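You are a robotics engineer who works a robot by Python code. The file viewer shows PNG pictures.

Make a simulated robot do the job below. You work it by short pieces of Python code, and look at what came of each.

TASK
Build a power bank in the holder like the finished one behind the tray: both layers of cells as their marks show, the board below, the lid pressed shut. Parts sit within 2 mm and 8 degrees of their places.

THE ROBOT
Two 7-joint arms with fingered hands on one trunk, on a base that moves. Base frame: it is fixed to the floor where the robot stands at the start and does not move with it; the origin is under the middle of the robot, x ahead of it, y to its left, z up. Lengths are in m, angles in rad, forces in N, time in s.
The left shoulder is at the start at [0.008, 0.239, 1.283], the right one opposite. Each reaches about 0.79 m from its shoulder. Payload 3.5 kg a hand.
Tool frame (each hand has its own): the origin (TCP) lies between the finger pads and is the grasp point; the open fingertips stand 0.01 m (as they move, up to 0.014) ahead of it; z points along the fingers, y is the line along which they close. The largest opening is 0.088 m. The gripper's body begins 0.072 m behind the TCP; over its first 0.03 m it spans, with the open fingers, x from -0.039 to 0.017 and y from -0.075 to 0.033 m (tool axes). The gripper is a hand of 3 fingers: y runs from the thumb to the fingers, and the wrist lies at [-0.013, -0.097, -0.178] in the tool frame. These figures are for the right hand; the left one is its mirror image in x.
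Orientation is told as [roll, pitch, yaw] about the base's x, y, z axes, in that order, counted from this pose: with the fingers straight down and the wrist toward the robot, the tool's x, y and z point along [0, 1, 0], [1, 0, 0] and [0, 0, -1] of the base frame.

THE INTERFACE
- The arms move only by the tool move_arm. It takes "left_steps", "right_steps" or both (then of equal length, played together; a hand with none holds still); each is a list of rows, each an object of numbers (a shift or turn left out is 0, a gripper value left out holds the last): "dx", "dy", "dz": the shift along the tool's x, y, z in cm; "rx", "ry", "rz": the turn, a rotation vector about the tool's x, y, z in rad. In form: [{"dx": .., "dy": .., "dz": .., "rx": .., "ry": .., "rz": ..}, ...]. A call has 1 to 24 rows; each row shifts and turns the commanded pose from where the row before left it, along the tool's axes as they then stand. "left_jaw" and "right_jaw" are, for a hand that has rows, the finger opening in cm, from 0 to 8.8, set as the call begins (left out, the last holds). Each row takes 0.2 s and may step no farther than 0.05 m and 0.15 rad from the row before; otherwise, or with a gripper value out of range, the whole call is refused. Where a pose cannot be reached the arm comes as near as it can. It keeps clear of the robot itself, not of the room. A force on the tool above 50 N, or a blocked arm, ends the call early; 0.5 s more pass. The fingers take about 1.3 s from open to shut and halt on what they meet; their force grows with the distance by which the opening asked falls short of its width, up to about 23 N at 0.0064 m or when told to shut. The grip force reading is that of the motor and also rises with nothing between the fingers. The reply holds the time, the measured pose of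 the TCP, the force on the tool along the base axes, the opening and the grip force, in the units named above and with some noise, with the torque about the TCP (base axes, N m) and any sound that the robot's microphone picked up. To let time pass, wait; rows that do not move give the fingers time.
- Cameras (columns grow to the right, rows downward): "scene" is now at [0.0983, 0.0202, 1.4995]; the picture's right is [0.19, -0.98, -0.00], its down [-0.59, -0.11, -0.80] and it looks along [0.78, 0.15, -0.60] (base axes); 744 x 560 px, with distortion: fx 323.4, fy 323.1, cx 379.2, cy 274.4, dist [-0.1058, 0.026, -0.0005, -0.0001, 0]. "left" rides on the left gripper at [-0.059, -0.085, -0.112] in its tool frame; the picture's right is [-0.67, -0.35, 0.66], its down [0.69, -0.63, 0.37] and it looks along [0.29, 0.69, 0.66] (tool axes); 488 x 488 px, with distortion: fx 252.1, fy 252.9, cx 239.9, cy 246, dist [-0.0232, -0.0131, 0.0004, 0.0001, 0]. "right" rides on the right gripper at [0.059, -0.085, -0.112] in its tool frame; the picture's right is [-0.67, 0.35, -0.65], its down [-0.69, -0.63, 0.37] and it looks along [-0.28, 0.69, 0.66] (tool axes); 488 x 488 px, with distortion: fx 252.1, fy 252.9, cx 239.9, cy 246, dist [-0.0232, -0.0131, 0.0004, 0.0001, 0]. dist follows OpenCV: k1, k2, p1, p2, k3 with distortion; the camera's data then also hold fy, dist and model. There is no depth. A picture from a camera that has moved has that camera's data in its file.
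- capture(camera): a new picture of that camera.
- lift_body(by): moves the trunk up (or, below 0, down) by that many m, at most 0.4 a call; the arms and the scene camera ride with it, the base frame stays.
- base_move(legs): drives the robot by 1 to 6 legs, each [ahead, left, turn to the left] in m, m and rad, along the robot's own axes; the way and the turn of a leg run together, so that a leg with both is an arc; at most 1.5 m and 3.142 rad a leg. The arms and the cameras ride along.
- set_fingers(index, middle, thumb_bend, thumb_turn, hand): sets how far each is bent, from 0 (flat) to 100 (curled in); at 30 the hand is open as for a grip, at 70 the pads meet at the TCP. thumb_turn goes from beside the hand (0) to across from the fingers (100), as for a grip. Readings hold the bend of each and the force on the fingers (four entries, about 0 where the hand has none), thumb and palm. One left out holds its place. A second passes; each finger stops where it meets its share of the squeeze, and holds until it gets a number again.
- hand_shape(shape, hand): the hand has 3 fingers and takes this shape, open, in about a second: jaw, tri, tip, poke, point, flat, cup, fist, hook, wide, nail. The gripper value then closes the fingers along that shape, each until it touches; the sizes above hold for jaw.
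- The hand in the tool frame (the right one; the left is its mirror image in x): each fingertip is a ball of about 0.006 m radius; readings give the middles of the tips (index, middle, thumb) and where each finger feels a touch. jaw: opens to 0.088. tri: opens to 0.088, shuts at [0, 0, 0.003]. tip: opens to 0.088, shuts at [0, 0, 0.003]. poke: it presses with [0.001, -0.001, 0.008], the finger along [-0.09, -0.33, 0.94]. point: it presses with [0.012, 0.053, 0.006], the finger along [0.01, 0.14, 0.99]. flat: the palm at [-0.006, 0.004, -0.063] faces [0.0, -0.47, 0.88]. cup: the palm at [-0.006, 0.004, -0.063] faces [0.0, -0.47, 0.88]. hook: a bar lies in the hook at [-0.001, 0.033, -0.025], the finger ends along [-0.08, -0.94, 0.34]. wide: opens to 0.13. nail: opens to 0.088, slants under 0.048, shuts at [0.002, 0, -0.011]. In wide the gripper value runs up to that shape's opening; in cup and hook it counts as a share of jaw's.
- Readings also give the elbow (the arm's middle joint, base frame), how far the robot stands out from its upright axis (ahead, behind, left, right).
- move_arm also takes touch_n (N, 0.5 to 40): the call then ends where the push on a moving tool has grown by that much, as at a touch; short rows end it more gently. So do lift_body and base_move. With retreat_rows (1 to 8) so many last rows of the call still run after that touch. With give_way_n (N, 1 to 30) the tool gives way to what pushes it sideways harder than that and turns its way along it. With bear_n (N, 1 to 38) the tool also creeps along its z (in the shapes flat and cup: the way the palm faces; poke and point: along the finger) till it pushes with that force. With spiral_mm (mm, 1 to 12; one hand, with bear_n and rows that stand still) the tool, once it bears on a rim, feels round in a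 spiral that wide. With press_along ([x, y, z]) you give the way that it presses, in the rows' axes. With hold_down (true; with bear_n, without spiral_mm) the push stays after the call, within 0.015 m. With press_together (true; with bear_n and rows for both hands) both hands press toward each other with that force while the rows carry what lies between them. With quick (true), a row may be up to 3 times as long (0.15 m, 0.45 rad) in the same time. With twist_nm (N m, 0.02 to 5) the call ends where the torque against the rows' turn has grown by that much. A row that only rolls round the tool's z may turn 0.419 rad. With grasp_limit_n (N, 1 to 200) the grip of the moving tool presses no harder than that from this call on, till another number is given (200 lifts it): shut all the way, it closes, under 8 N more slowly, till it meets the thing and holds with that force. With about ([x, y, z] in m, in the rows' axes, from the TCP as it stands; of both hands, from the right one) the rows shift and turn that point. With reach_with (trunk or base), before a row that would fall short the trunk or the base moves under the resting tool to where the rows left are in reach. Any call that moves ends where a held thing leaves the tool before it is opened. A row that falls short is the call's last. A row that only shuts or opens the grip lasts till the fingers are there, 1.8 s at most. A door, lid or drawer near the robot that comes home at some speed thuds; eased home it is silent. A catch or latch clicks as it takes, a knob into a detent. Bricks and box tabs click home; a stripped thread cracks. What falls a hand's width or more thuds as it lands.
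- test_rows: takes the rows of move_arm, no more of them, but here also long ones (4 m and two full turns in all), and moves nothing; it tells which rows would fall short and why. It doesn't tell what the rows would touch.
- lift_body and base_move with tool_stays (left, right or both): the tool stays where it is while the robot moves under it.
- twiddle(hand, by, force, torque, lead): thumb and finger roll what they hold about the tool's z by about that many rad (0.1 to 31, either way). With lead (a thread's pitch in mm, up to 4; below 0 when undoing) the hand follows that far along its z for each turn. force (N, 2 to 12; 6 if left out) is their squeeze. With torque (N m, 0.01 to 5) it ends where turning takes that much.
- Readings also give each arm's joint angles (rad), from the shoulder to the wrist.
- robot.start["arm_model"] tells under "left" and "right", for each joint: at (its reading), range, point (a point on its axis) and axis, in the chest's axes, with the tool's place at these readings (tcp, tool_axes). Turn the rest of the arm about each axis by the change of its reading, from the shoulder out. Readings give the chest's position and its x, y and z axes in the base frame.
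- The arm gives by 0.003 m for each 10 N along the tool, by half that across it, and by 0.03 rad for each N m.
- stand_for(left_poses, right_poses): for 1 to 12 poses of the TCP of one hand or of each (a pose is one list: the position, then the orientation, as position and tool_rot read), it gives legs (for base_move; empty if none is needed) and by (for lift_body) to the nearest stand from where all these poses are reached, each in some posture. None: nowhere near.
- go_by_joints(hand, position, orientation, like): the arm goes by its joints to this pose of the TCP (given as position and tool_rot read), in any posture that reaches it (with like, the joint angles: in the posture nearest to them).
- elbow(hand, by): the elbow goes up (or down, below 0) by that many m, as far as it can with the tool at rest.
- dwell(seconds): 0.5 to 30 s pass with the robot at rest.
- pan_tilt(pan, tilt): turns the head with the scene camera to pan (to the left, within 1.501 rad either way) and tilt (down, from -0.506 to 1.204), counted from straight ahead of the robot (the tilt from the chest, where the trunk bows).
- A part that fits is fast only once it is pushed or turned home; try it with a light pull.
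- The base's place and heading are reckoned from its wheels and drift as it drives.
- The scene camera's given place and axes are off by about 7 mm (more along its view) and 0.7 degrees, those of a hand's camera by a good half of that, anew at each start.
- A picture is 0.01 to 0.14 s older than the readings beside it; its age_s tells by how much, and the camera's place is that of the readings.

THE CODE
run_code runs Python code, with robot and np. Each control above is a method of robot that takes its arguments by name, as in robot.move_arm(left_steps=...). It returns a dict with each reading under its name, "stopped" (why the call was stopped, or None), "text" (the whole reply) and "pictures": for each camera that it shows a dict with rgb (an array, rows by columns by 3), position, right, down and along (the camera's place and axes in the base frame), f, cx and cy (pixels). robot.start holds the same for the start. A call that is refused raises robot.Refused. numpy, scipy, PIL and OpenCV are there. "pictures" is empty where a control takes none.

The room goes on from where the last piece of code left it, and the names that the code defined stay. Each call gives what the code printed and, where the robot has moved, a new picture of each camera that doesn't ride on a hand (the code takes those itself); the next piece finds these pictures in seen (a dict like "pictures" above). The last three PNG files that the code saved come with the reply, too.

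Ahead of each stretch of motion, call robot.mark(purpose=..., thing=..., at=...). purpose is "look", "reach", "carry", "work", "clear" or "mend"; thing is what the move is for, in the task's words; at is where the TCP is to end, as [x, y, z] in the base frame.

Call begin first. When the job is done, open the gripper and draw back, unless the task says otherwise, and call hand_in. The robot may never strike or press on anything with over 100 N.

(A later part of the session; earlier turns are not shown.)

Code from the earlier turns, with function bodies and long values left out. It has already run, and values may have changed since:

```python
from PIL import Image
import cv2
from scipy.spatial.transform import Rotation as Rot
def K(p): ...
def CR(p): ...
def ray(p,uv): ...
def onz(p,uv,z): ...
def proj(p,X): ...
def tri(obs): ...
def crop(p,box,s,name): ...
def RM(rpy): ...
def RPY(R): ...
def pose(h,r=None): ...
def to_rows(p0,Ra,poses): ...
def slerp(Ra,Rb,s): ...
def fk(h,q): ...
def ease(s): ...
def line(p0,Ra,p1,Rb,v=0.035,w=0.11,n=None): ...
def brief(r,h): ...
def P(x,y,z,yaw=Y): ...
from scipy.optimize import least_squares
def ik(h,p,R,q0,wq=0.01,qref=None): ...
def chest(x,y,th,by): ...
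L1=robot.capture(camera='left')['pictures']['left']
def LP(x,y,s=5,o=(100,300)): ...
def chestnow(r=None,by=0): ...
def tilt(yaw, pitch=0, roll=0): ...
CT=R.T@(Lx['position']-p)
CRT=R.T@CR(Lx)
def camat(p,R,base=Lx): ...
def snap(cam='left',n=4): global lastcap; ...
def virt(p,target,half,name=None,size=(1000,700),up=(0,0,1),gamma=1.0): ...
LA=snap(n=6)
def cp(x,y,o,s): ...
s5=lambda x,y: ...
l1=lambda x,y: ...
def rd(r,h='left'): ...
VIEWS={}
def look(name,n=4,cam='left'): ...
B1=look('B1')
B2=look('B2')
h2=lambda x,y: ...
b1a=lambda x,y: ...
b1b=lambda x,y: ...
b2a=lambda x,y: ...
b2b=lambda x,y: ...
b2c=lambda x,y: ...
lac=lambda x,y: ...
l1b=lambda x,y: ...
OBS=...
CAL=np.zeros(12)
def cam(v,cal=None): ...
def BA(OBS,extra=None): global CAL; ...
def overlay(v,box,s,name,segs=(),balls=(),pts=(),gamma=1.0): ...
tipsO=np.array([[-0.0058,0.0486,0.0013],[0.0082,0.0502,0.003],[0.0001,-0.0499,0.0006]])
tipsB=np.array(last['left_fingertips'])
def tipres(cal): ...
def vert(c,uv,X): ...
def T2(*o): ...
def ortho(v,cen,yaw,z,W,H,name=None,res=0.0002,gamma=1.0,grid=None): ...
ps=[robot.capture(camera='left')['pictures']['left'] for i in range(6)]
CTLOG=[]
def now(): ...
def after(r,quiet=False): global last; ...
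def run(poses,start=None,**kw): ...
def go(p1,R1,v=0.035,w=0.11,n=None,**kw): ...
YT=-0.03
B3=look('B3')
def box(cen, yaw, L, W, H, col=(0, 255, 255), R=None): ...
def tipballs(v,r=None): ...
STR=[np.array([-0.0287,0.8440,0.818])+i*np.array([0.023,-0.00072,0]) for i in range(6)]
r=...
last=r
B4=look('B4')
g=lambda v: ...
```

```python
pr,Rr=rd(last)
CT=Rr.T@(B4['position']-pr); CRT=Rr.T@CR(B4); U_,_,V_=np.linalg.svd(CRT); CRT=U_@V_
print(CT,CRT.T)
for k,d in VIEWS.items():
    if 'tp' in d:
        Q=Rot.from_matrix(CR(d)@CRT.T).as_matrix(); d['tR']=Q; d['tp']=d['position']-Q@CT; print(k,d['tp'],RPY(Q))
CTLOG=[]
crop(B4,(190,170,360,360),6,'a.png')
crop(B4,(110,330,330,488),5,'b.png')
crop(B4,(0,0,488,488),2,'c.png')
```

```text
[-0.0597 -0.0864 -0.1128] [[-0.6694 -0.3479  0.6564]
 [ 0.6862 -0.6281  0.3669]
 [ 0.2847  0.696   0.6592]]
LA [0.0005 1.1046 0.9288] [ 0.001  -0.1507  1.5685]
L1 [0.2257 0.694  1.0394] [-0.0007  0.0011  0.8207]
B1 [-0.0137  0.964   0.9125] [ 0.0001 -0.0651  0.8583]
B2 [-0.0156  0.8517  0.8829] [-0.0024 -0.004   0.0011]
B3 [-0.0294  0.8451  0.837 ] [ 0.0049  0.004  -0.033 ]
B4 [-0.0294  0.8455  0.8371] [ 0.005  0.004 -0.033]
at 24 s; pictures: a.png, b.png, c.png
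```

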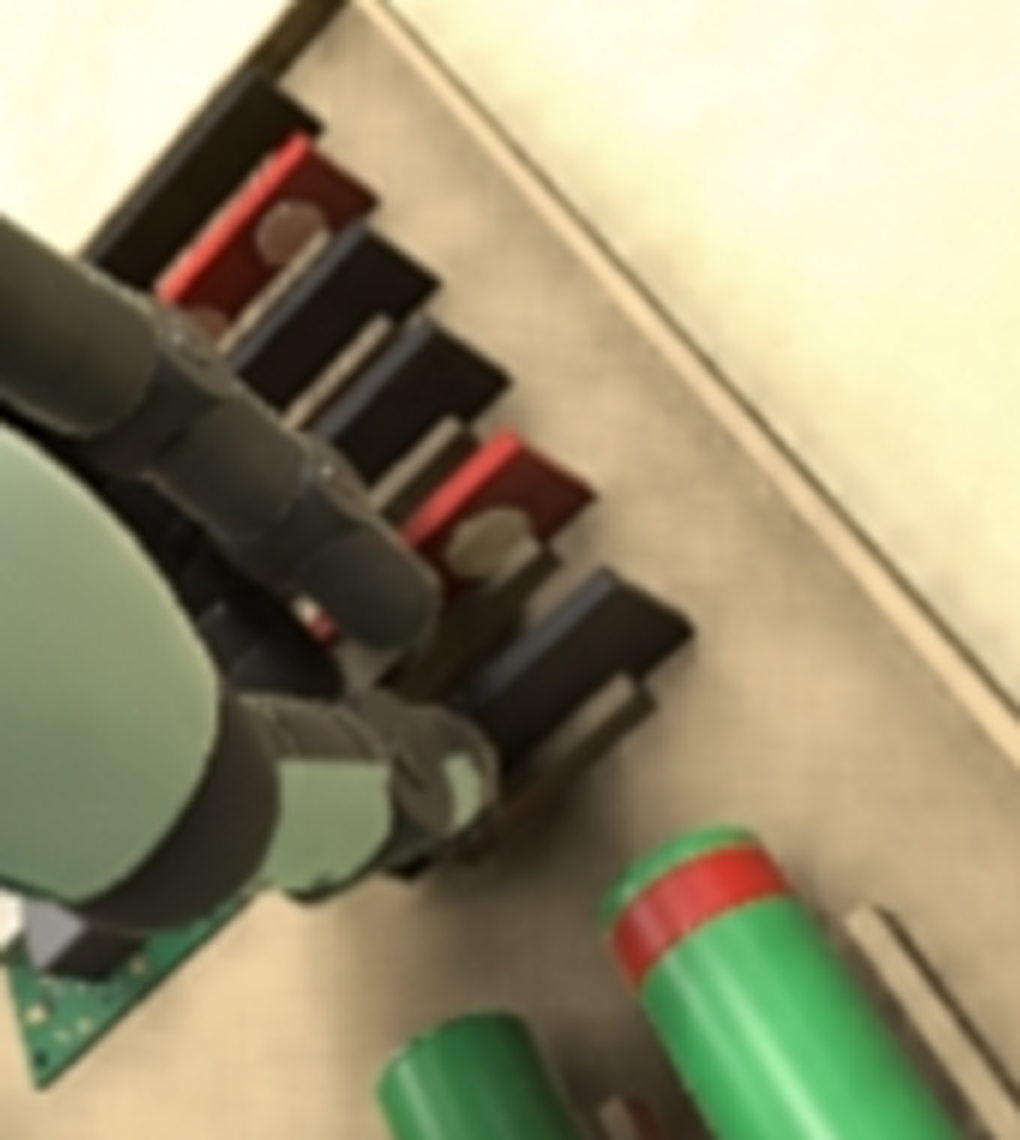

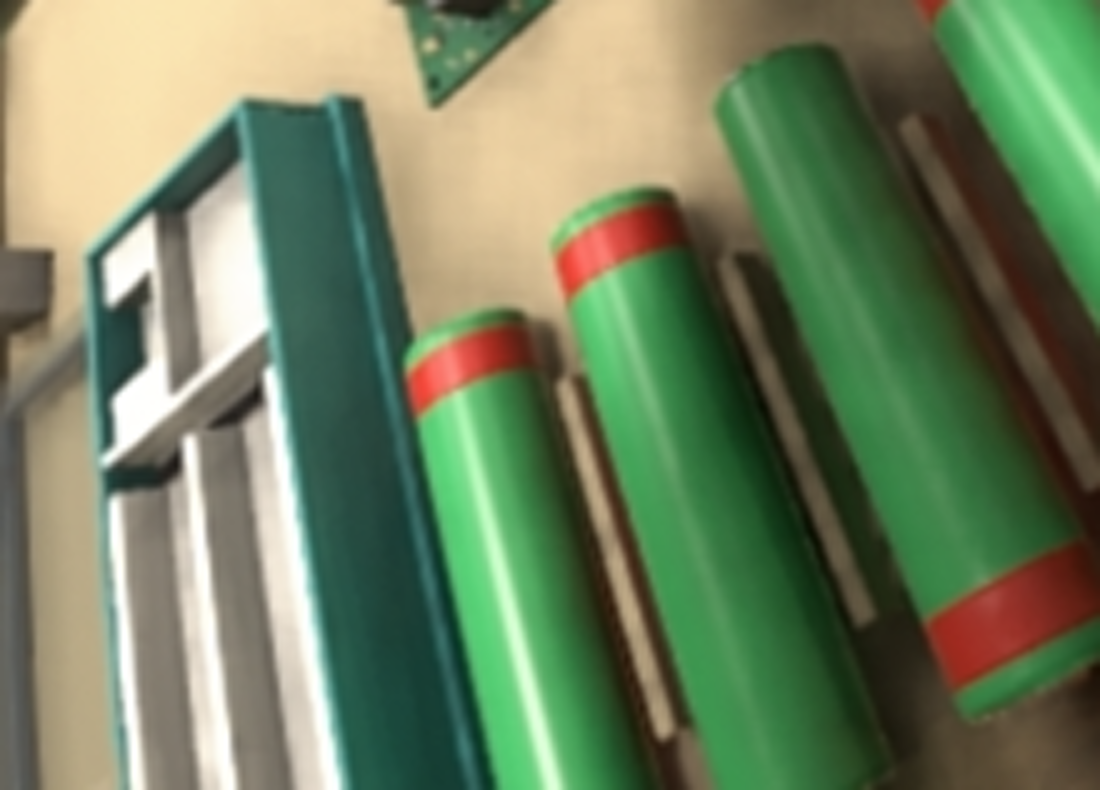

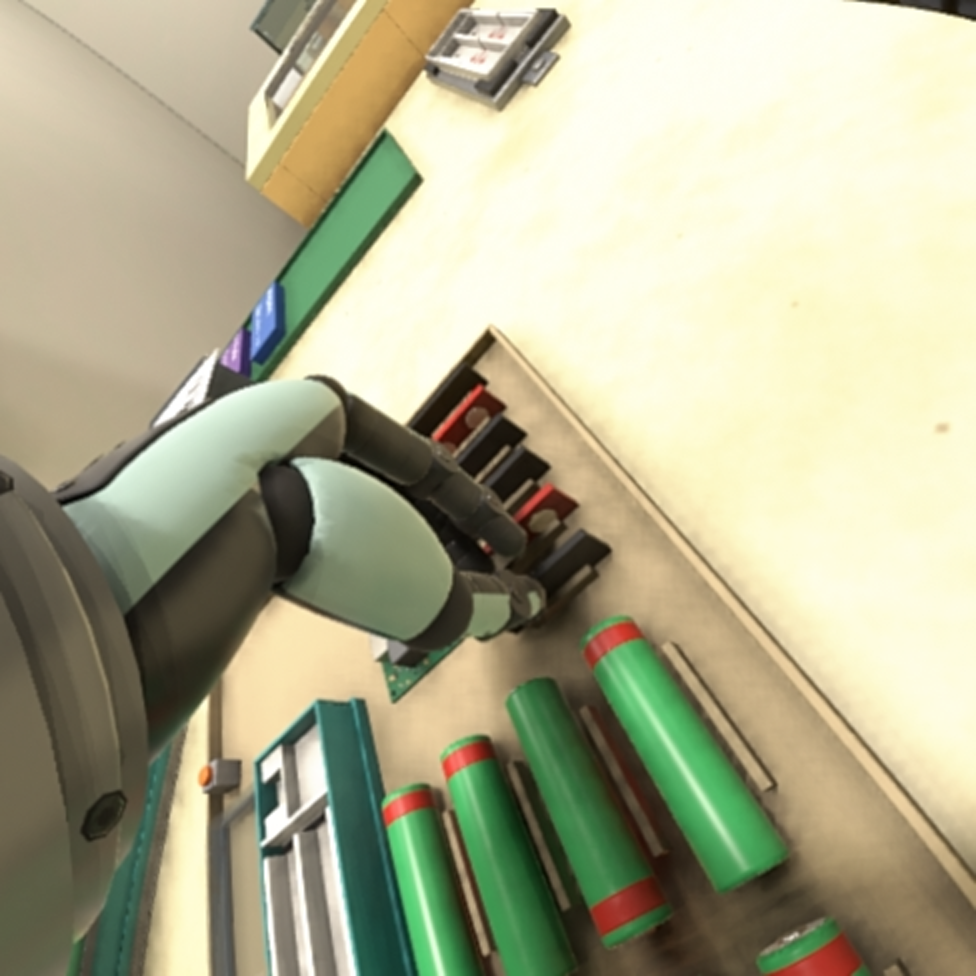

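```python
b4a=lambda x,y:cp(x,y,(190,170),6); b4b=lambda x,y:cp(x,y,(110,330),5)
OBS['brd_bl']['B4']=b4b(432,106); OBS['teal_br']['B4']=b4b(85,254); OBS['teal_fr']['B4']=b4b(242,97); OBS['btn']['B4']=h2(205,777)
OBS['tray_fr']['B4']=h2(491,325); OBS['mat_fl']['B4']=h2(423,180); OBS['mat_fr']['B4']=h2(386,129); OBS['tray_fr'].pop('L1')
for n,a,b in [('s1ft',(747,733),(605,567)),('s1fb',(820,790),(697,630)),('s2ft',(621,568),(510,429)),('s2fb',(697,630),(599,494)),('s3ft',(518,432),(423,316)),('s3fb',(593,493),(515,381)),('s4fb',(499,371),(442,285)),('s5ft',(350,202),(303,131)),('s5fb',(420,267),(380,202))]:
    OBS[n]={'B2':b2a(*a),'B4':b4a(*b)}
TIPOBS=[(B2,tipsB[0],cp(463,330,(200,230),9)),(LA,tipsO[0],cp(257,204,(180,190),5)),(LA,tipsO[1],cp(199,270,(180,190),5)),(B4,np.array([-0.0048,0.0096,0.0037]),b4a(385,598))]
def cam(v,cal=None,dv=None):
    cal=CAL if cal is None else cal
    dv=v.get('dv',np.zeros(6)) if dv is None else dv
    d=dict(v)
    if 'tp' in v:
        tR=Rot.from_rotvec(dv[3:]).as_matrix()@v['tR']
        Q=tR@CRT@Rot.from_rotvec(cal[3:6]).as_matrix(); o=v['tp']+dv[:3]+tR@(CT+cal[:3])
    else:
        Q=CR(v)@Rot.from_rotvec(cal[9:12]).as_matrix(); o=v['position']+CR(v)@cal[6:9]
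    d.update(position=o,right=Q[:,0],down=Q[:,1],along=Q[:,2]); return d
def BA(OBS,sp=0.0004,sr=0.001,show=True):
    global CAL
    names=list(OBS); X0=np.array([tri([(cam(VIEWS[v]),uv) for v,uv in OBS[n].items()])[0] for n in names])
    vs=[k for k in VIEWS if any(k in o for o in OBS.values())]; nv=len(vs)
    idx={k:[i for i,n in enumerate(names) if k in OBS[n]] for k in vs}; uvs={k:np.array([OBS[names[i]][k] for i in idx[k]]) for k in vs}
    def f(x):
        cal=x[:12];dv=x[12:12+6*nv].reshape(-1,6);X=x[12+6*nv:].reshape(-1,3);res=[]
        for j,k in enumerate(vs): res.append(((proj(cam(VIEWS[k],cal,dv[j]),X[idx[k]])-uvs[k])/0.35).ravel())
        res+=[cal[:3]/0.003,cal[3:6]/0.006,cal[6:9]/0.006,cal[9:12]/0.01,(dv[:,:3]/sp).ravel(),(dv[:,3:]/sr).ravel()]
        res+=[(proj(cam(v,cal,np.zeros(6)),v['tp']+v['tR']@t)[0]-uv)/1.2 for v,t,uv in TIPOBS]
        return np.concatenate(res)
    s=least_squares(f,np.r_[CAL,np.zeros(6*nv),X0.ravel()],loss='soft_l1',x_scale=0.001)
    CAL=s.x[:12].copy(); cov=np.linalg.inv(s.jac.T@s.jac); print('cost',s.cost,'CAL',CAL,'\nsd',np.sqrt(np.diag(cov))[:12])
    for j,k in enumerate(vs):
        if 'tp' in VIEWS[k]: VIEWS[k]['dv']=s.x[12+6*j:18+6*j].copy(); print(k,VIEWS[k]['dv'])
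    X=dict(zip(names,s.x[12+6*nv:].reshape(-1,3)))
    if show:
        for n in names: print(n,X[n],{v:tuple((proj(cam(VIEWS[v]),X[n])[0]-uv).round(1).tolist()) for v,uv in OBS[n].items()})
    return X
PT=BA(OBS,1e-5,1e-5,False);PT=BA(OBS)
```

```text
cost 57.17679024290831 CAL [ 0.002  -0.0039 -0.0012 -0.0088 -0.0034 -0.0049 -0.0059  0.0029  0.0025 -0.0065  0.0034 -0.0011] 
sd [0.0003 0.0004 0.0007 0.0016 0.0022 0.0018 0.0041 0.0037 0.0023 0.0046 0.0049 0.0028]
LA [-0.  0.  0.  0.  0.  0.]
L1 [-0.  0.  0.  0.  0.  0.]
B1 [ 0. -0. -0. -0. -0.  0.]
B2 [ 0. -0.  0. -0. -0. -0.]
B4 [-0.  0. -0. -0.  0.  0.]
cost 38.50098456970766 CAL [ 0.0023 -0.0033 -0.0015 -0.0116 -0.0014 -0.0015 -0.0063  0.0025  0.0026 -0.0068  0.0026  0.0011] 
sd [0.0005 0.0007 0.0008 0.0024 0.0028 0.0026 0.0043 0.0037 0.0025 0.0046 0.0051 0.0032]
LA [-0.0001  0.0001 -0.      0.     -0.0002  0.0001]
L1 [-0.0001  0.0001  0.     -0.0001 -0.      0.    ]
B1 [ 0.0004 -0.0003  0.0001  0.0003  0.0001  0.0004]
B2 [-0.     -0.0003  0.0004  0.      0.0003 -0.0002]
B4 [-0.0001  0.0003 -0.0011 -0.0001 -0.0001 -0.0003]
btn [0.0247 1.0656 0.8188] {'LA': (-0.1, -0.1), 'B2': (0.3, 0.1), 'L1': (0.3, 0.3), 'S5': (0.0, -0.3), 'B4': (-0.2, -0.4)}
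disp [0.0621 0.9088 0.8193] {'B1': (-0.2, -0.2), 'L1': (1.0, 0.6), 'S5': (-0.2, 0.2)}
brd_fl [-0.0156  0.8888  0.8023] {'B1': (-0.5, -0.1), 'B2': (0.6, -0.5), 'L1': (-0.0, 0.3), 'S5': (-0.3, 0.0)}
brd_bl [-0.0145  0.9344  0.8038] {'B1': (0.3, -0.1), 'B2': (-0.3, 0.1), 'B4': (0.1, 0.1)}
teal_br [-0.0007  1.005   0.8256] {'B1': (0.5, -0.2), 'B2': (-0.2, 0.2), 'L1': (-0.3, 0.0), 'B4': (0.1, 0.1)}
teal_fr [-0.0025  0.9533  0.8261] {'B1': (-0.1, 0.2), 'B2': (-0.3, -0.2), 'B4': (0.2, -0.0)}
s1b [-0.0286  0.8676  0.8192] {'B1': (0.0, -0.2), 'B2': (0.2, 0.1), 'L1': (-0.4, 0.1)}
s2b [-0.0057  0.8671  0.819 ] {'B1': (0.0, -0.2), 'B2': (0.1, 0.1), 'L1': (-0.1, 0.1)}
s3b [0.0172 0.8661 0.8191] {'B1': (0.2, 0.0), 'B2': (-0.0, 0.2), 'L1': (-0.2, -0.3)}
s4b [0.04   0.8654 0.8187] {'B1': (0.1, 0.4), 'B2': (-1.2, -0.1), 'L1': (0.1, -0.4)}
s5b [0.0629 0.8647 0.8195] {'B1': (0.1, 0.2), 'B2': (-0.2, -0.0), 'L1': (-0.1, -0.4)}
tray_br [0.1137 1.0794 0.8073] {'B1': (-0.2, 0.1), 'B2': (0.0, -0.1), 'L1': (-0.1, 0.2), 'S5': (0.5, 0.2)}
tray_fr [0.1046 0.7979 0.8087] {'B2': (0.1, -0.9), 'S5': (-0.1, 0.1), 'B4': (-0.1, 0.6)}
tray_bl [-0.1997  1.088   0.8089] {'LA': (-0.1, -0.0), 'B1': (0.1, 0.1), 'S5': (0.1, -0.2)}
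card_fl [-0.2034  1.1227  0.806 ] {'LA': (0.6, 0.0), 'B1': (-0.5, 0.2), 'S5': (0.4, -0.0)}
card_fr [-0.1286  1.1176  0.8043] {'LA': (-0.1, 0.1), 'B1': (-0.1, -0.1), 'L1': (0.3, -0.5), 'S5': (-0.5, 0.2)}
screwL [0.2797 0.6508 0.8038] {'L1': (0.0, 0.0), 'B2': (0.1, 0.0), 'S4': (0.2, -0.2)}
pl_fl [0.3632 0.6334 0.8102] {'L1': (-0.1, -0.1), 'B2': (0.2, -0.0)}
pl_bl [0.3646 0.6553 0.8104] {'L1': (0.1, 0.1), 'B2': (-0.1, 0.0)}
mat_fl [0.3434 0.7531 0.7992] {'L1': (0.2, 0.1), 'B2': (-0.1, 0.1), 'B4': (-0.1, -0.1)}
mat_fr [0.5141 0.7294 0.805 ] {'L1': (-0.2, -0.1), 'B2': (0.2, 0.1), 'B4': (0.1, -0.2)}
s1ft [-0.0292  0.8213  0.8204] {'B2': (-0.1, 0.1), 'B4': (0.1, -0.1)}
s1fb [-0.0313  0.8217  0.8024] {'B2': (0.0, -0.0), 'B4': (-0.0, 0.0)}
s2ft [-0.0051  0.8209  0.8188] {'B2': (0.0, -0.1), 'B4': (-0.0, 0.1)}
s2fb [-0.0079  0.821   0.8018] {'B2': (0.1, -0.2), 'B4': (-0.1, 0.1)}
s3ft [0.0148 0.8198 0.8226] {'B2': (-0.1, 0.1), 'B4': (0.1, -0.1)}
s3fb [0.0145 0.8201 0.8025] {'B2': (0.1, -0.1), 'B4': (-0.1, 0.1)}
s4fb [0.0387 0.8197 0.8014] {'B2': (-0.0, 0.0), 'B4': (0.0, -0.0)}
s5ft [0.0618 0.8178 0.8209] {'B2': (0.2, -0.2), 'B4': (-0.1, 0.2)}
s5fb [0.0609 0.8189 0.8021] {'B2': (-0.1, 0.1), 'B4': (0.1, -0.1)}
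at 24 s; pictures: none, as the robot has not moved
```

```python
def shut(jaw=0,limit=None,rows=1,**kw):
    if limit: kw['grasp_limit_n']=limit
    return after(robot.move_arm(left_steps=[dict(dx=0)]*rows,left_jaw=jaw,**kw))
def fing(): print('tips',last['left_fingertips'],'ff',last['left_finger forces'],'q',last['left_joint angles'])
go([-0.0293,0.8438,0.8195],tilt(YT),n=4,touch_n=3)
B5=look('B5')
overlay(B5,(190,190,350,360),6,'a.png',balls=tipballs(B5),gamma=0.8);
```

```text
t 25.4 stop: stopped in row 4 (left hand): the force on the tool changed by as much as was asked; the commanded pose now lies on the row's line, as far along as the tool got p [-0.0304  0.8442  0.8221] rpy [-0.003   0.0025 -0.0348] F [-0.5, 0.7, 1.3] M [0.04, 0.0, 0.02] w 0.0066 g 0.1 elb [-0.2277, 0.6019, 1.0702]
   > left_touch: [-, [0.0099, 0.0228, 0.0016], -]
   > stopped in row 4 (left hand): the force on the tool changed by as much as was asked; the commanded pose now lies on the row's line, as far along as the tool got
at 26 s; pictures: scene, a.png
```

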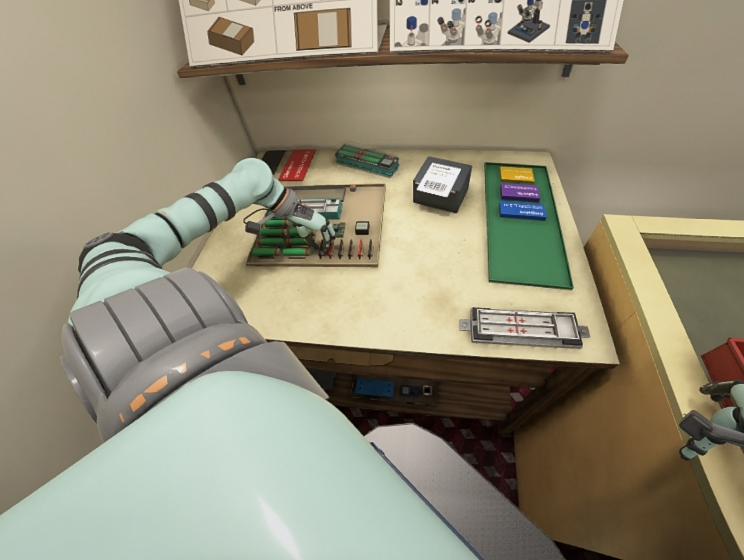

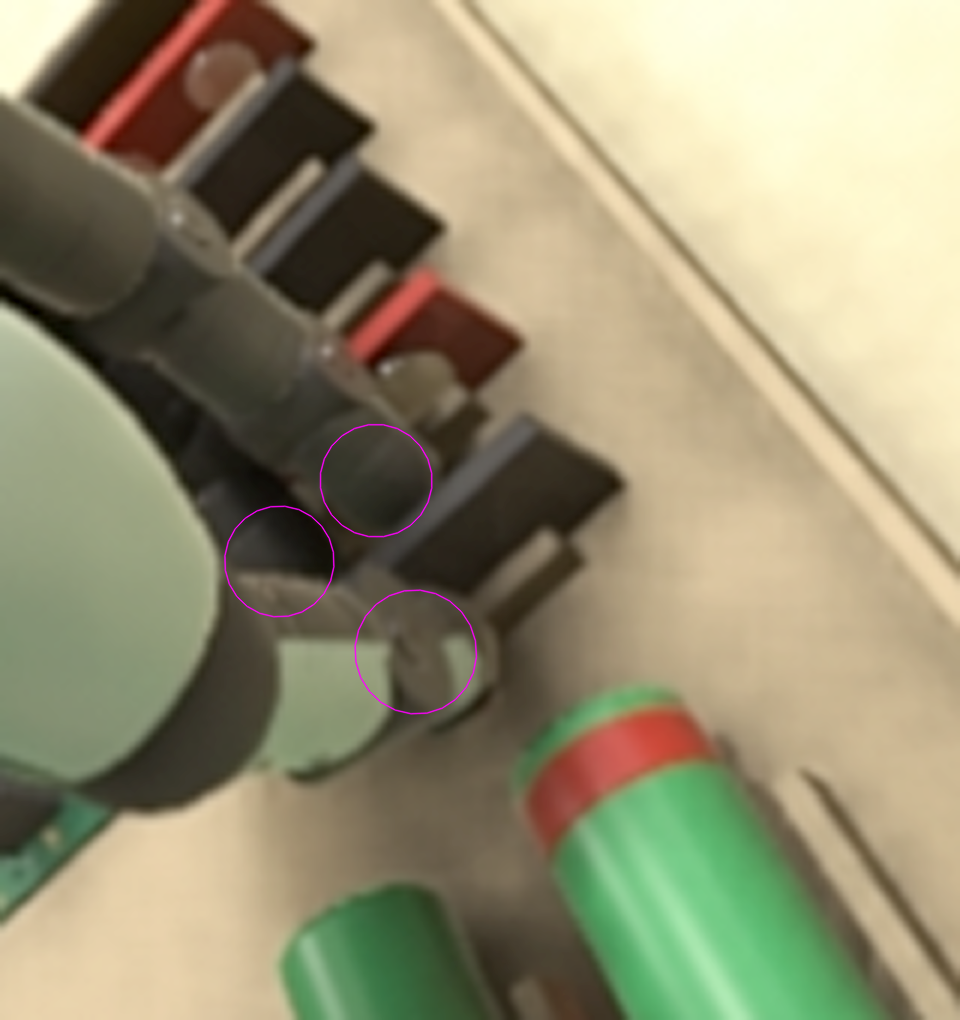

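```python
S6=look('S6',8,'scene'); fing()
a=overlay(S6,(285,195,365,265),12,'a.png',balls=tipballs(B5),gamma=0.8)
R6=snap('right',3); crop(R6,(0,0,488,488),2,'b.png')
crop(B5,(100,170,300,350),5,'c.png')
```

```text
tips [[-0.0048, 0.0096, 0.0037], [0.0095, 0.0099, 0.0026], [0.0, -0.0102, 0.0032]] ff [0.0, 0.9, 0.0, 0.0, 0.1, 0.1] q [-0.267, 1.185, 0.211, 1.454, 2.265, -1.353, -0.949]
at 26 s; pictures: a.png, b.png, c.png
```

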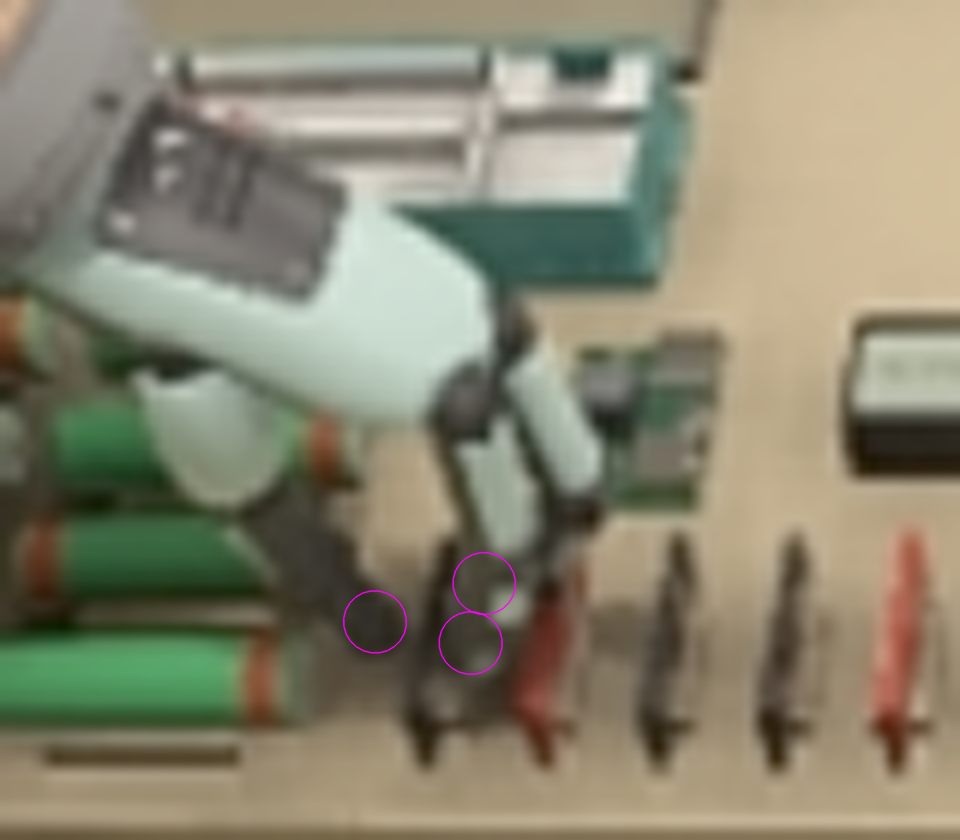

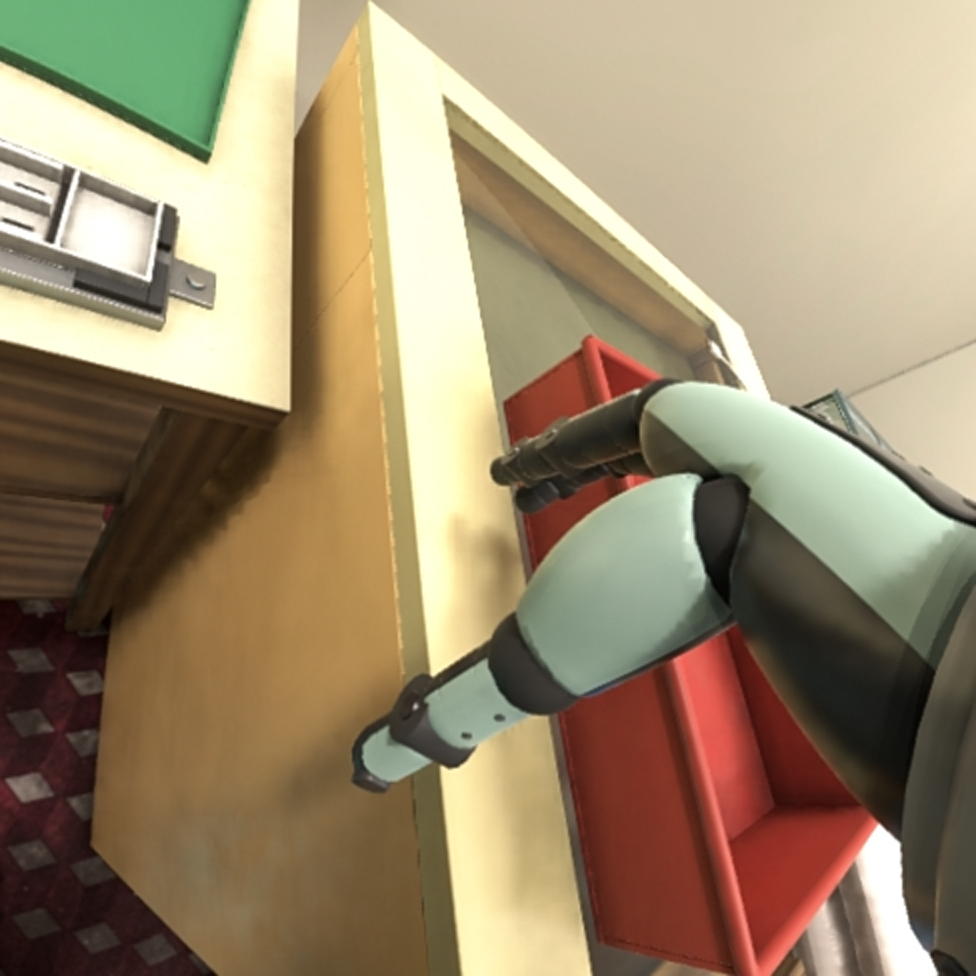

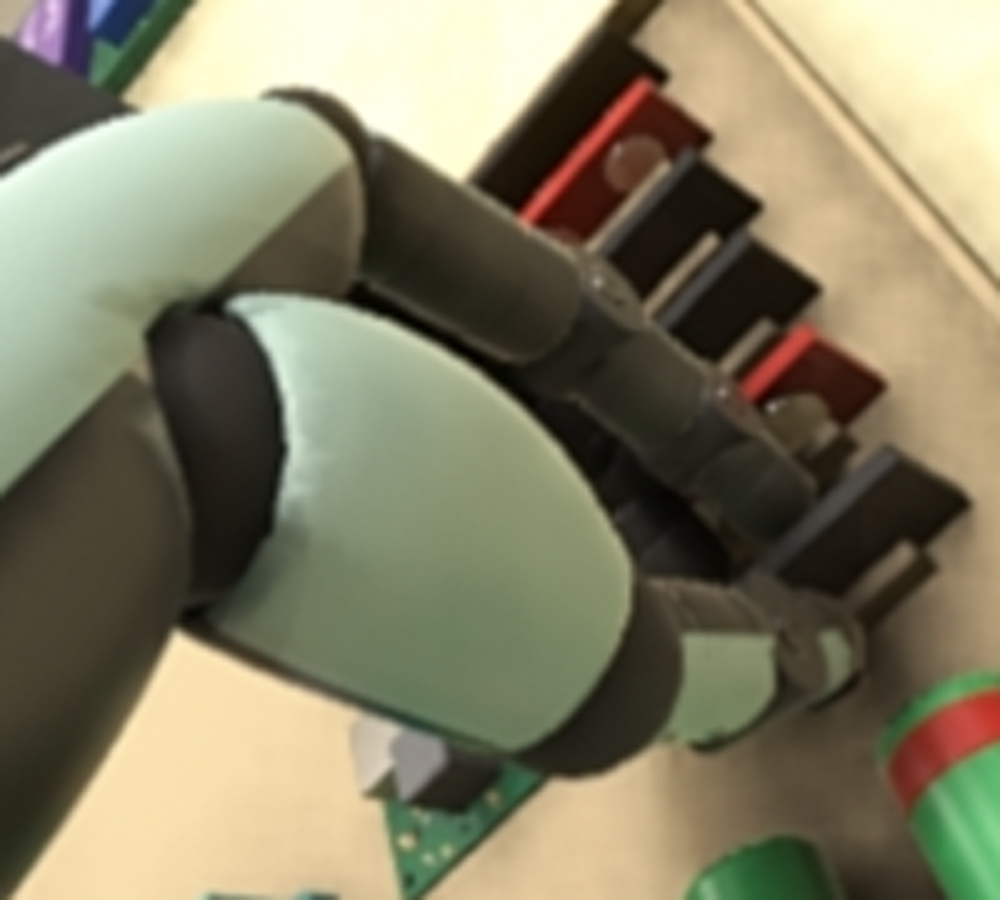

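```python
shut(0,limit=10); fing()
B6=look('B6')
robot.mark(purpose="carry", thing="first black contact strip", at=[0.307,0.649,0.83])
p,R=now()
go(p+[0,0,0.022],R,n=3); fing()
B7=look('B7')
a=overlay(B6,(210,220,330,330),5,None,gamma=0.8);b=overlay(B7,(210,220,330,330),5,None,gamma=0.8)
Image.fromarray(np.hstack([a,b])).save('a.png')
```

```text
t 26.8 stop: None p [-0.0301  0.8442  0.8217] rpy [-0.0035  0.0029 -0.0343] F [1.2, 0.2, -0.9] M [0.01, -0.01, 0.01] w 0.0003 g 9.8 elb [-0.2326, 0.5977, 1.0705]
   > left_mean force: [0.25, -0.28, 0.58]
   > left_touch: [[-0.0056, 0.0013, 0.0037], [0.0105, 0.0024, 0.0029], [-0.0004, -0.0022, 0.0019]]
tips [[-0.0054, 0.0046, 0.0034], [0.01, 0.0052, 0.003], [0.0004, -0.0053, 0.002]] ff [8.1, 2.7, 0.1, 0.1, 9.6, 0.0] q [-0.269, 1.183, 0.211, 1.454, 2.265, -1.351, -0.949]
t 27.7 stop: None p [-0.0292  0.8445  0.8426] rpy [-0.0044  0.0044 -0.0345] F [-0.8, 0.1, -0.6] M [-0.03, -0.01, -0.02] w 0.0003 g 10.3 elb [-0.2355, 0.6019, 1.0829]
   > left_touch: [[-0.0052, 0.0013, 0.0025], [0.0105, 0.0022, 0.0032], [-0.0001, -0.002, 0.0017]]
tips [[-0.0059, 0.0039, 0.0044], [0.01, 0.0052, 0.003], [0.0004, -0.0053, 0.002]] ff [6.9, 3.0, 0.0, 0.1, 10.0, 0.0] q [-0.304, 1.223, 0.253, 1.492, 2.297, -1.361, -0.913]
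at 28 s; pictures: scene, a.png
```

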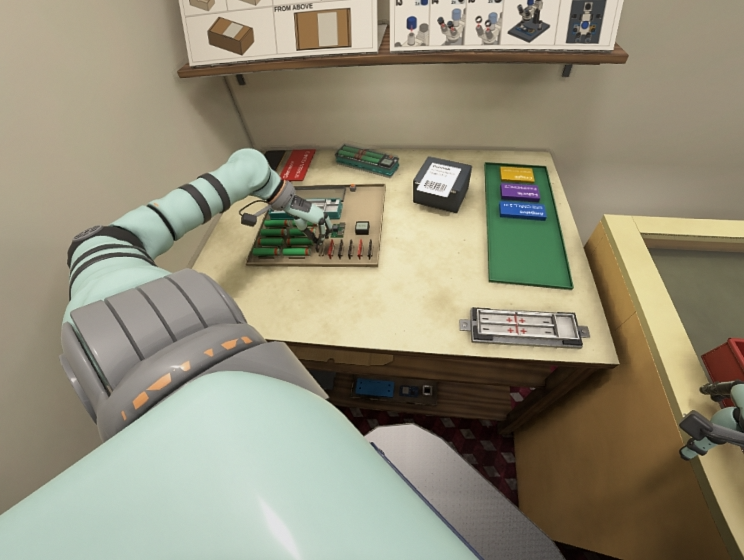

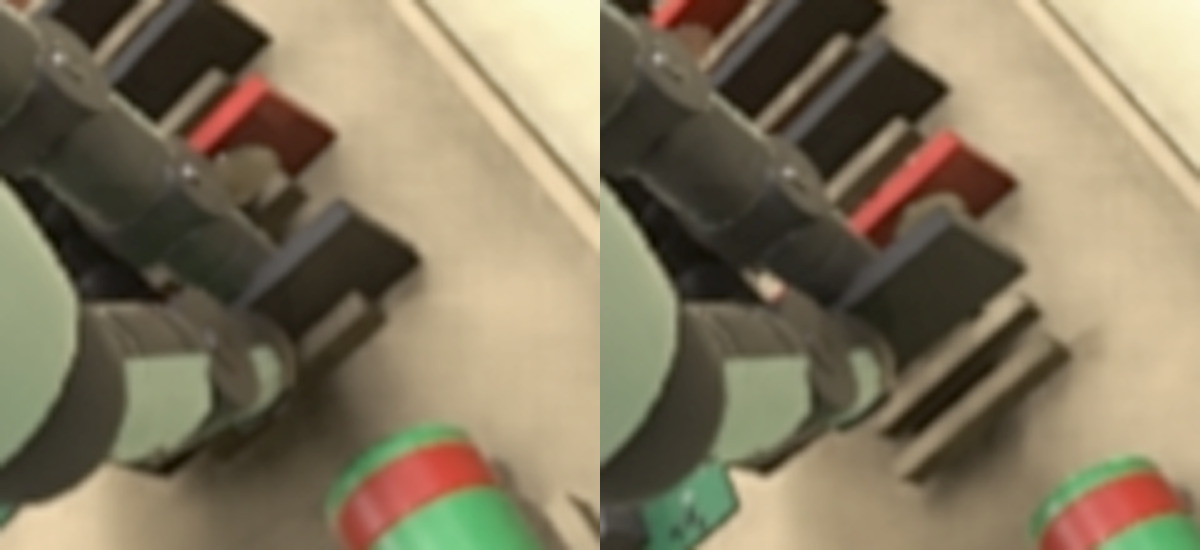

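```python
def bez(ctrl,N=200):
    from scipy.special import comb
    ctrl=np.array(ctrl,float);n=len(ctrl)-1;t=np.linspace(0,1,N)[:,None]
    return sum(comb(n,i)*t**i*(1-t)**(n-i)*ctrl[i] for i in range(n+1))
def arc(p0,Ra,p1,Rb,up0=0.04,up1=0.04,v=0.04,w=0.12,dyaw=None,n=None,r0=0.0,r1=1.0):
    c=bez([p0,p0+[0,0,up0],p1+np.array([0,0,up1]),p1]); s=np.r_[0,np.cumsum(np.linalg.norm(np.diff(c,axis=0),axis=1))]
    if dyaw is None: rot=lambda u:slerp(Ra,Rb,u); ang=np.linalg.norm(Rot.from_matrix(Ra.T@Rb).as_rotvec())
    else:
        Z=lambda a:Rot.from_euler('z',a).as_matrix(); Rc=Z(-dyaw)@Rb
        rot=lambda u:Z(dyaw*u)@slerp(Ra,Rc,u); ang=abs(dyaw)+np.linalg.norm(Rot.from_matrix(Ra.T@Rc).as_rotvec())*0.5
    n=n or int(np.ceil(1.25*max(s[-1]/v,ang/w/(r1-r0)))); out=[]
    for i in range(1,n+1):
        u=0.5*i/n+0.5*ease(i/n)
        out.append((np.array([np.interp(u*s[-1],s,c[:,k]) for k in range(3)]),rot(np.clip((u-r0)/(r1-r0),0,1))))
    return out
def fly(p1,R1,up0=0.04,up1=0.04,v=0.04,w=0.12,dyaw=None,n=None,r0=0.0,r1=1.0,**kw):
    p,R=now(); return run(arc(p,R,np.array(p1,float),R1,up0,up1,v,w,dyaw,n,r0,r1),(p,R),**kw)
YH=-0.08
fly([0.305,0.649,0.88],tilt(YH+0.05),up0=0.05,up1=0.02); fing()
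C1=look('C1')
crop(C1,(0,0,488,488),2,'a.png'); crop(C1,(220,150,390,370),5,'b.png')
```

```text
t 30.9 stop: None p [0.3047 0.6495 0.8832] rpy [ 0.0036 -0.0006 -0.0243] F [-0.2, 0.2, 0.5] M [-0.02, -0.02, 0.01] w 0.0001 g 9.9 elb [-0.0773, 0.6863, 1.0188]
   > left_touch: [[-0.0044, 0.0014, 0.0028], [0.0093, 0.0019, 0.0029], [-0.0006, -0.0025, 0.0027]]
tips [[-0.006, 0.0034, 0.0023], [0.0085, 0.0061, 0.0024], [0.0004, -0.0053, 0.002]] ff [7.1, 2.8, 0.0, 0.0, 9.9, 0.0] q [0.496, 0.986, -0.571, 2.213, 1.328, -1.332, 0.545]
at 31 s; pictures: scene, a.png, b.png
```

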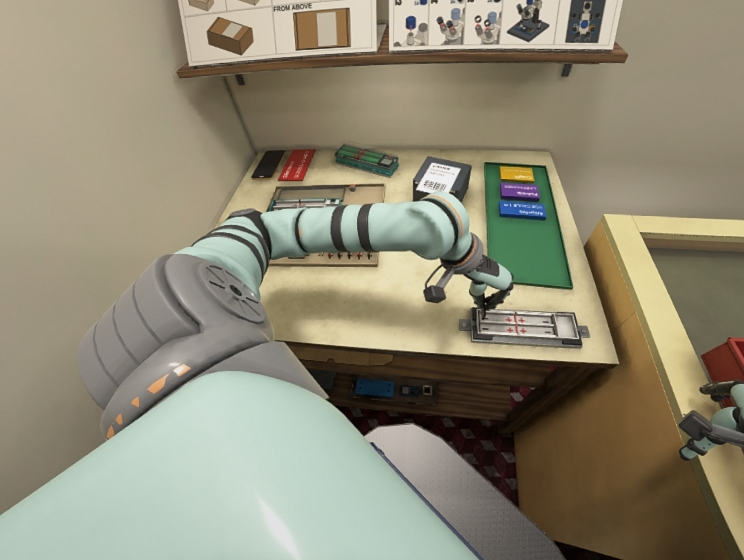

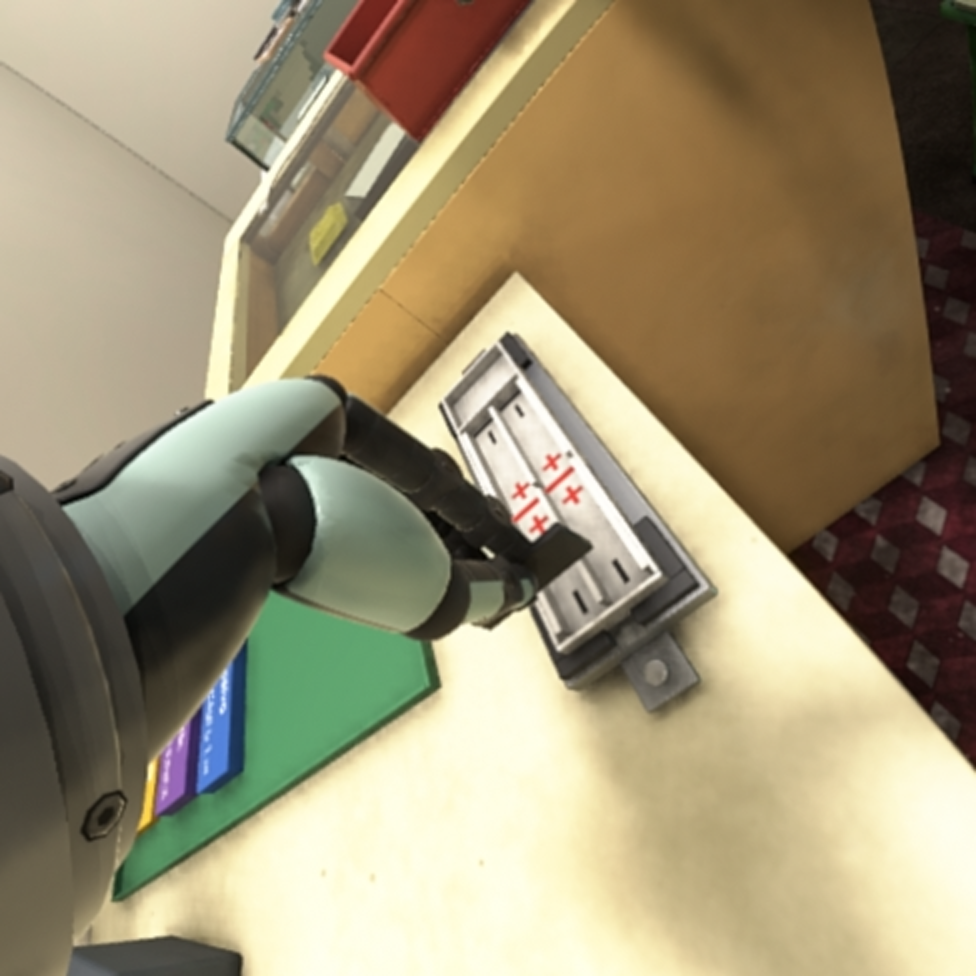

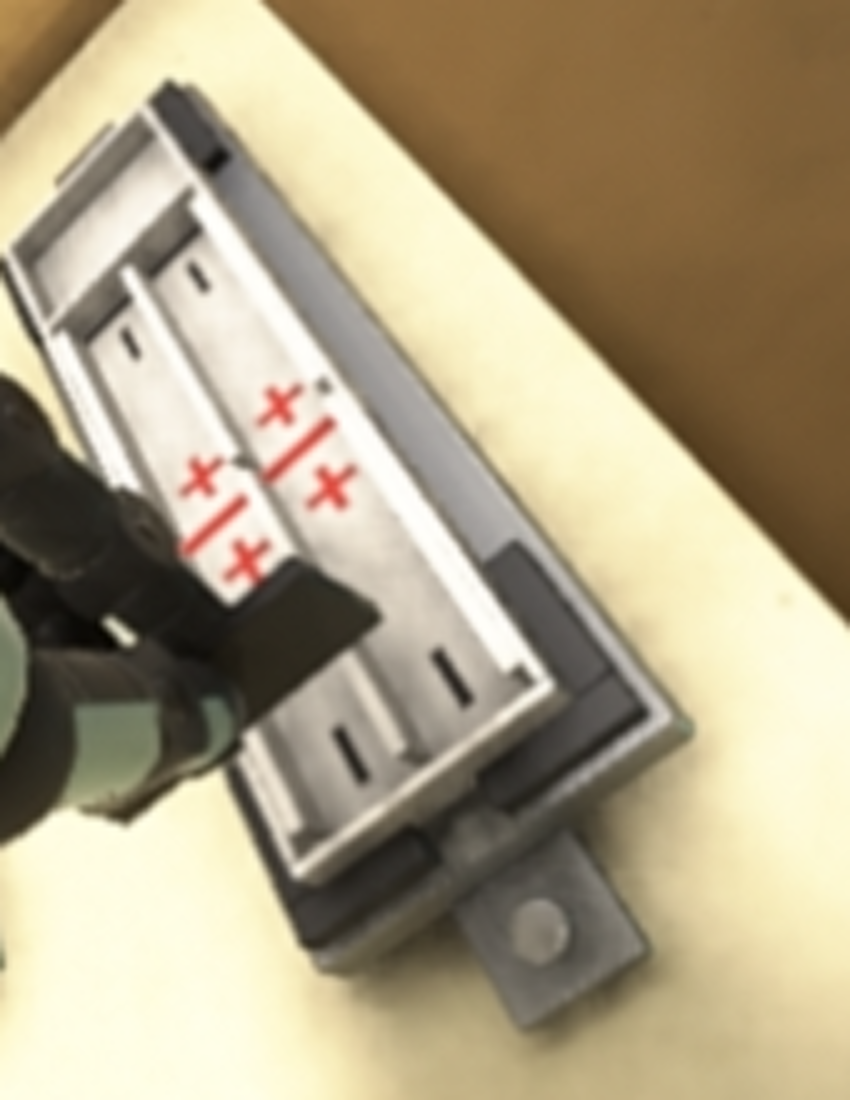

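```python
c1=lambda x,y:cp(x,y,(220,150),5)
def blob(v,uv,kind,rad=7):
    im=v['rgb'].astype(float); uv=np.array(uv,float)
    yy,xx=np.mgrid[0:im.shape[0],0:im.shape[1]]
    w=(im[...,0]-im[...,1]) if kind=='red' else -im.mean(2)
    from scipy import ndimage as ni
    m=(xx-uv[0])**2+(yy-uv[1])**2<rad**2
    pk=w[(xx-uv[0])**2+(yy-uv[1])**2<2.5**2].max(); bg=np.median(w[m]); th=bg+0.45*(pk-bg)
    lab,_=ni.label((w>th)&m); near=((xx-uv[0])**2+(yy-uv[1])**2<2.5**2); l=lab[near][np.argmax(w[near])]
    ww=np.where(lab==l,w-th,0); return (float((ww*xx).sum()/ww.sum()),float((ww*yy).sum()/ww.sum()))
for n,a,b,k in [('pl_fl',(332,487),(320,539),'red'),('pl_fr',(279,404),(335,447),'red'),('pl_bl',(247,563),(215,537),'red'),('pl_br',(201,477),(230,449),'red'),
              ('mi_fl',(452,678),(293,720),'d'),('mi_bl',(352,754),(185,708),'d'),('mi_fr',(199,277),(358,285),'d'),('mi_br',(131,342),(258,293),'d')]:
    OBS.setdefault(n,{}); OBS[n]['C1']=blob(C1,c1(*a),k,9); OBS[n]['L1']=blob(L1,l1b(*b),k,8); print(n,np.subtract(OBS[n]['C1'],c1(*a)),np.subtract(OBS[n]['L1'],l1b(*b)))
OBS['pl_bl']['C1']=c1(247,563)
OBS['screwL']['C1']=c1(540,929); OBS['mat_fl']['C1']=h2(440,686)
OBS['FL']={'C1':c1(557,686),'L1':l1b(354,789),'B2':b2b(724,187)}
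OBS['BL']={'C1':c1(299,880),'L1':l1b(95,753),'B2':b2b(510,442)}
OBS['FR']={'C1':c1(147,104),'L1':l1b(446,82),'B2':b2b(362,122)}
OBS['BR']={'C1':c1(5,254),'L1':l1b(213,120),'B2':b2b(218,298)}
PT=BA(OBS,show=False)
for n in OBS:
    if 'C1' in OBS[n]: print(n,PT[n],{v:tuple((proj(cam(VIEWS[v]),PT[n])[0]-uv).round(1).tolist()) for v,uv in OBS[n].items()})
O=np.mean([PT[k] for k in('pl_fl','pl_fr','pl_bl','pl_br')],0); d=PT['mi_fr']+PT['mi_br']-PT['mi_fl']-PT['mi_bl']; YH=np.arctan2(d[1],d[0]); print(O,YH,d/2)
zr=np.mean([PT[k][2] for k in('FL','BL','FR','BR')]);print(zr)
a=ortho(C1,O[:2]+[0.012,-0.001],YH,zr,0.24,0.08,grid=0.01,gamma=1.6)
ex=np.array([np.cos(YH),np.sin(YH)])
a=ortho(C1,O[:2],YH,zr,0.24,0.08,grid=0.01,gamma=1.6);b=ortho(L1,O[:2],YH,zr,0.24,0.08,grid=0.01,gamma=1.6)
Image.fromarray(np.vstack([a,b])).save('a.png')
ortho(C1,O[:2]-0.06*ex,YH,zr,0.07,0.07,'b.png',res=0.00007,grid=0.005,gamma=1.5);
```

```text
pl_fl [-0.1343  0.0628] [ 0.1184 -0.1902]
pl_fr [0.0694 0.3386] [-0.0831  0.1893]
pl_bl [-0.0984 -0.3746] [ 0.2304 -0.1909]
pl_br [ 0.0286 -0.0148] [0.2348 0.1509]
mi_fl [0.1128 0.1607] [-0.1763  0.0394]
mi_bl [-0.1869  0.3187] [-0.086   0.1214]
mi_fr [-0.265  -0.0781] [ 0.0685 -0.1872]
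mi_br [-0.2544  0.1102] [-0.1379 -0.1967]
cost 46.13695152758487 CAL [ 0.0022 -0.0036 -0.0017 -0.0112 -0.0015 -0.0008 -0.0065  0.0028  0.002  -0.0066  0.0027  0.0015] 
sd [0.0005 0.0006 0.0007 0.0018 0.0021 0.0015 0.0043 0.0037 0.0023 0.0046 0.0051 0.0026]
LA [-0.0001  0.0002 -0.      0.0001 -0.0001  0.0001]
L1 [ 0.     -0.0001 -0.     -0.0003  0.0002  0.0001]
B1 [ 0.0004 -0.0002  0.0001  0.0003  0.0001  0.0004]
B2 [ 0.     -0.0004  0.0003  0.0001  0.0005 -0.0002]
B4 [-0.0001  0.0003 -0.0012 -0.0001 -0.0001 -0.0002]
C1 [-0.0001  0.0002  0.0001 -0.0001 -0.0005 -0.0001]
screwL [0.2797 0.6504 0.8036] {'L1': (0.0, 0.0), 'B2': (0.1, -0.0), 'S4': (0.2, -0.2), 'C1': (0.0, 0.0)}
pl_fl [0.3636 0.6328 0.8099] {'L1': (-0.0, -0.2), 'B2': (0.2, -0.1), 'C1': (-0.0, 0.1)}
pl_bl [0.3648 0.6548 0.8102] {'L1': (-0.1, 0.1), 'B2': (-0.2, 0.0), 'C1': (0.1, -0.1)}
mat_fl [0.3428 0.7529 0.7996] {'L1': (-0.1, 0.3), 'B2': (-0.2, 0.1), 'B4': (-0.2, -0.1), 'C1': (0.3, -0.2)}
pl_fr [0.3868 0.6305 0.8114] {'C1': (-0.0, 0.0), 'L1': (0.0, -0.0)}
pl_br [0.3884 0.6525 0.8116] {'C1': (-0.0, 0.0), 'L1': (0.0, -0.0)}
mi_fl [0.3169 0.6363 0.8102] {'C1': (0.0, -0.0), 'L1': (-0.1, 0.0)}
mi_bl [0.3188 0.6585 0.8104] {'C1': (0.0, -0.0), 'L1': (-0.0, 0.0)}
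mi_fr [0.4331 0.6268 0.811 ] {'C1': (-0.0, 0.0), 'L1': (0.0, -0.0)}
mi_br [0.435  0.6489 0.8111] {'C1': (-0.1, 0.1), 'L1': (0.1, -0.0)}
FL [0.2995 0.6227 0.8193] {'C1': (-0.0, 0.4), 'L1': (0.2, -0.5), 'B2': (0.1, -0.1)}
BL [0.3043 0.6753 0.8173] {'C1': (-0.0, 0.1), 'L1': (0.2, -0.1), 'B2': (-0.0, 0.0)}
FR [0.4855 0.6083 0.8172] {'C1': (-0.3, -0.2), 'L1': (-0.0, 0.1), 'B2': (0.7, 0.1)}
BR [0.4872 0.6602 0.8193] {'C1': (-0.1, -0.4), 'L1': (0.1, 0.4), 'B2': (-0.3, 0.2)}
[0.3759 0.6426 0.8108] -0.08192504747723402 [ 0.1162 -0.0095  0.0007]
0.8182716422752071
at 31 s; pictures: a.png, b.png
```

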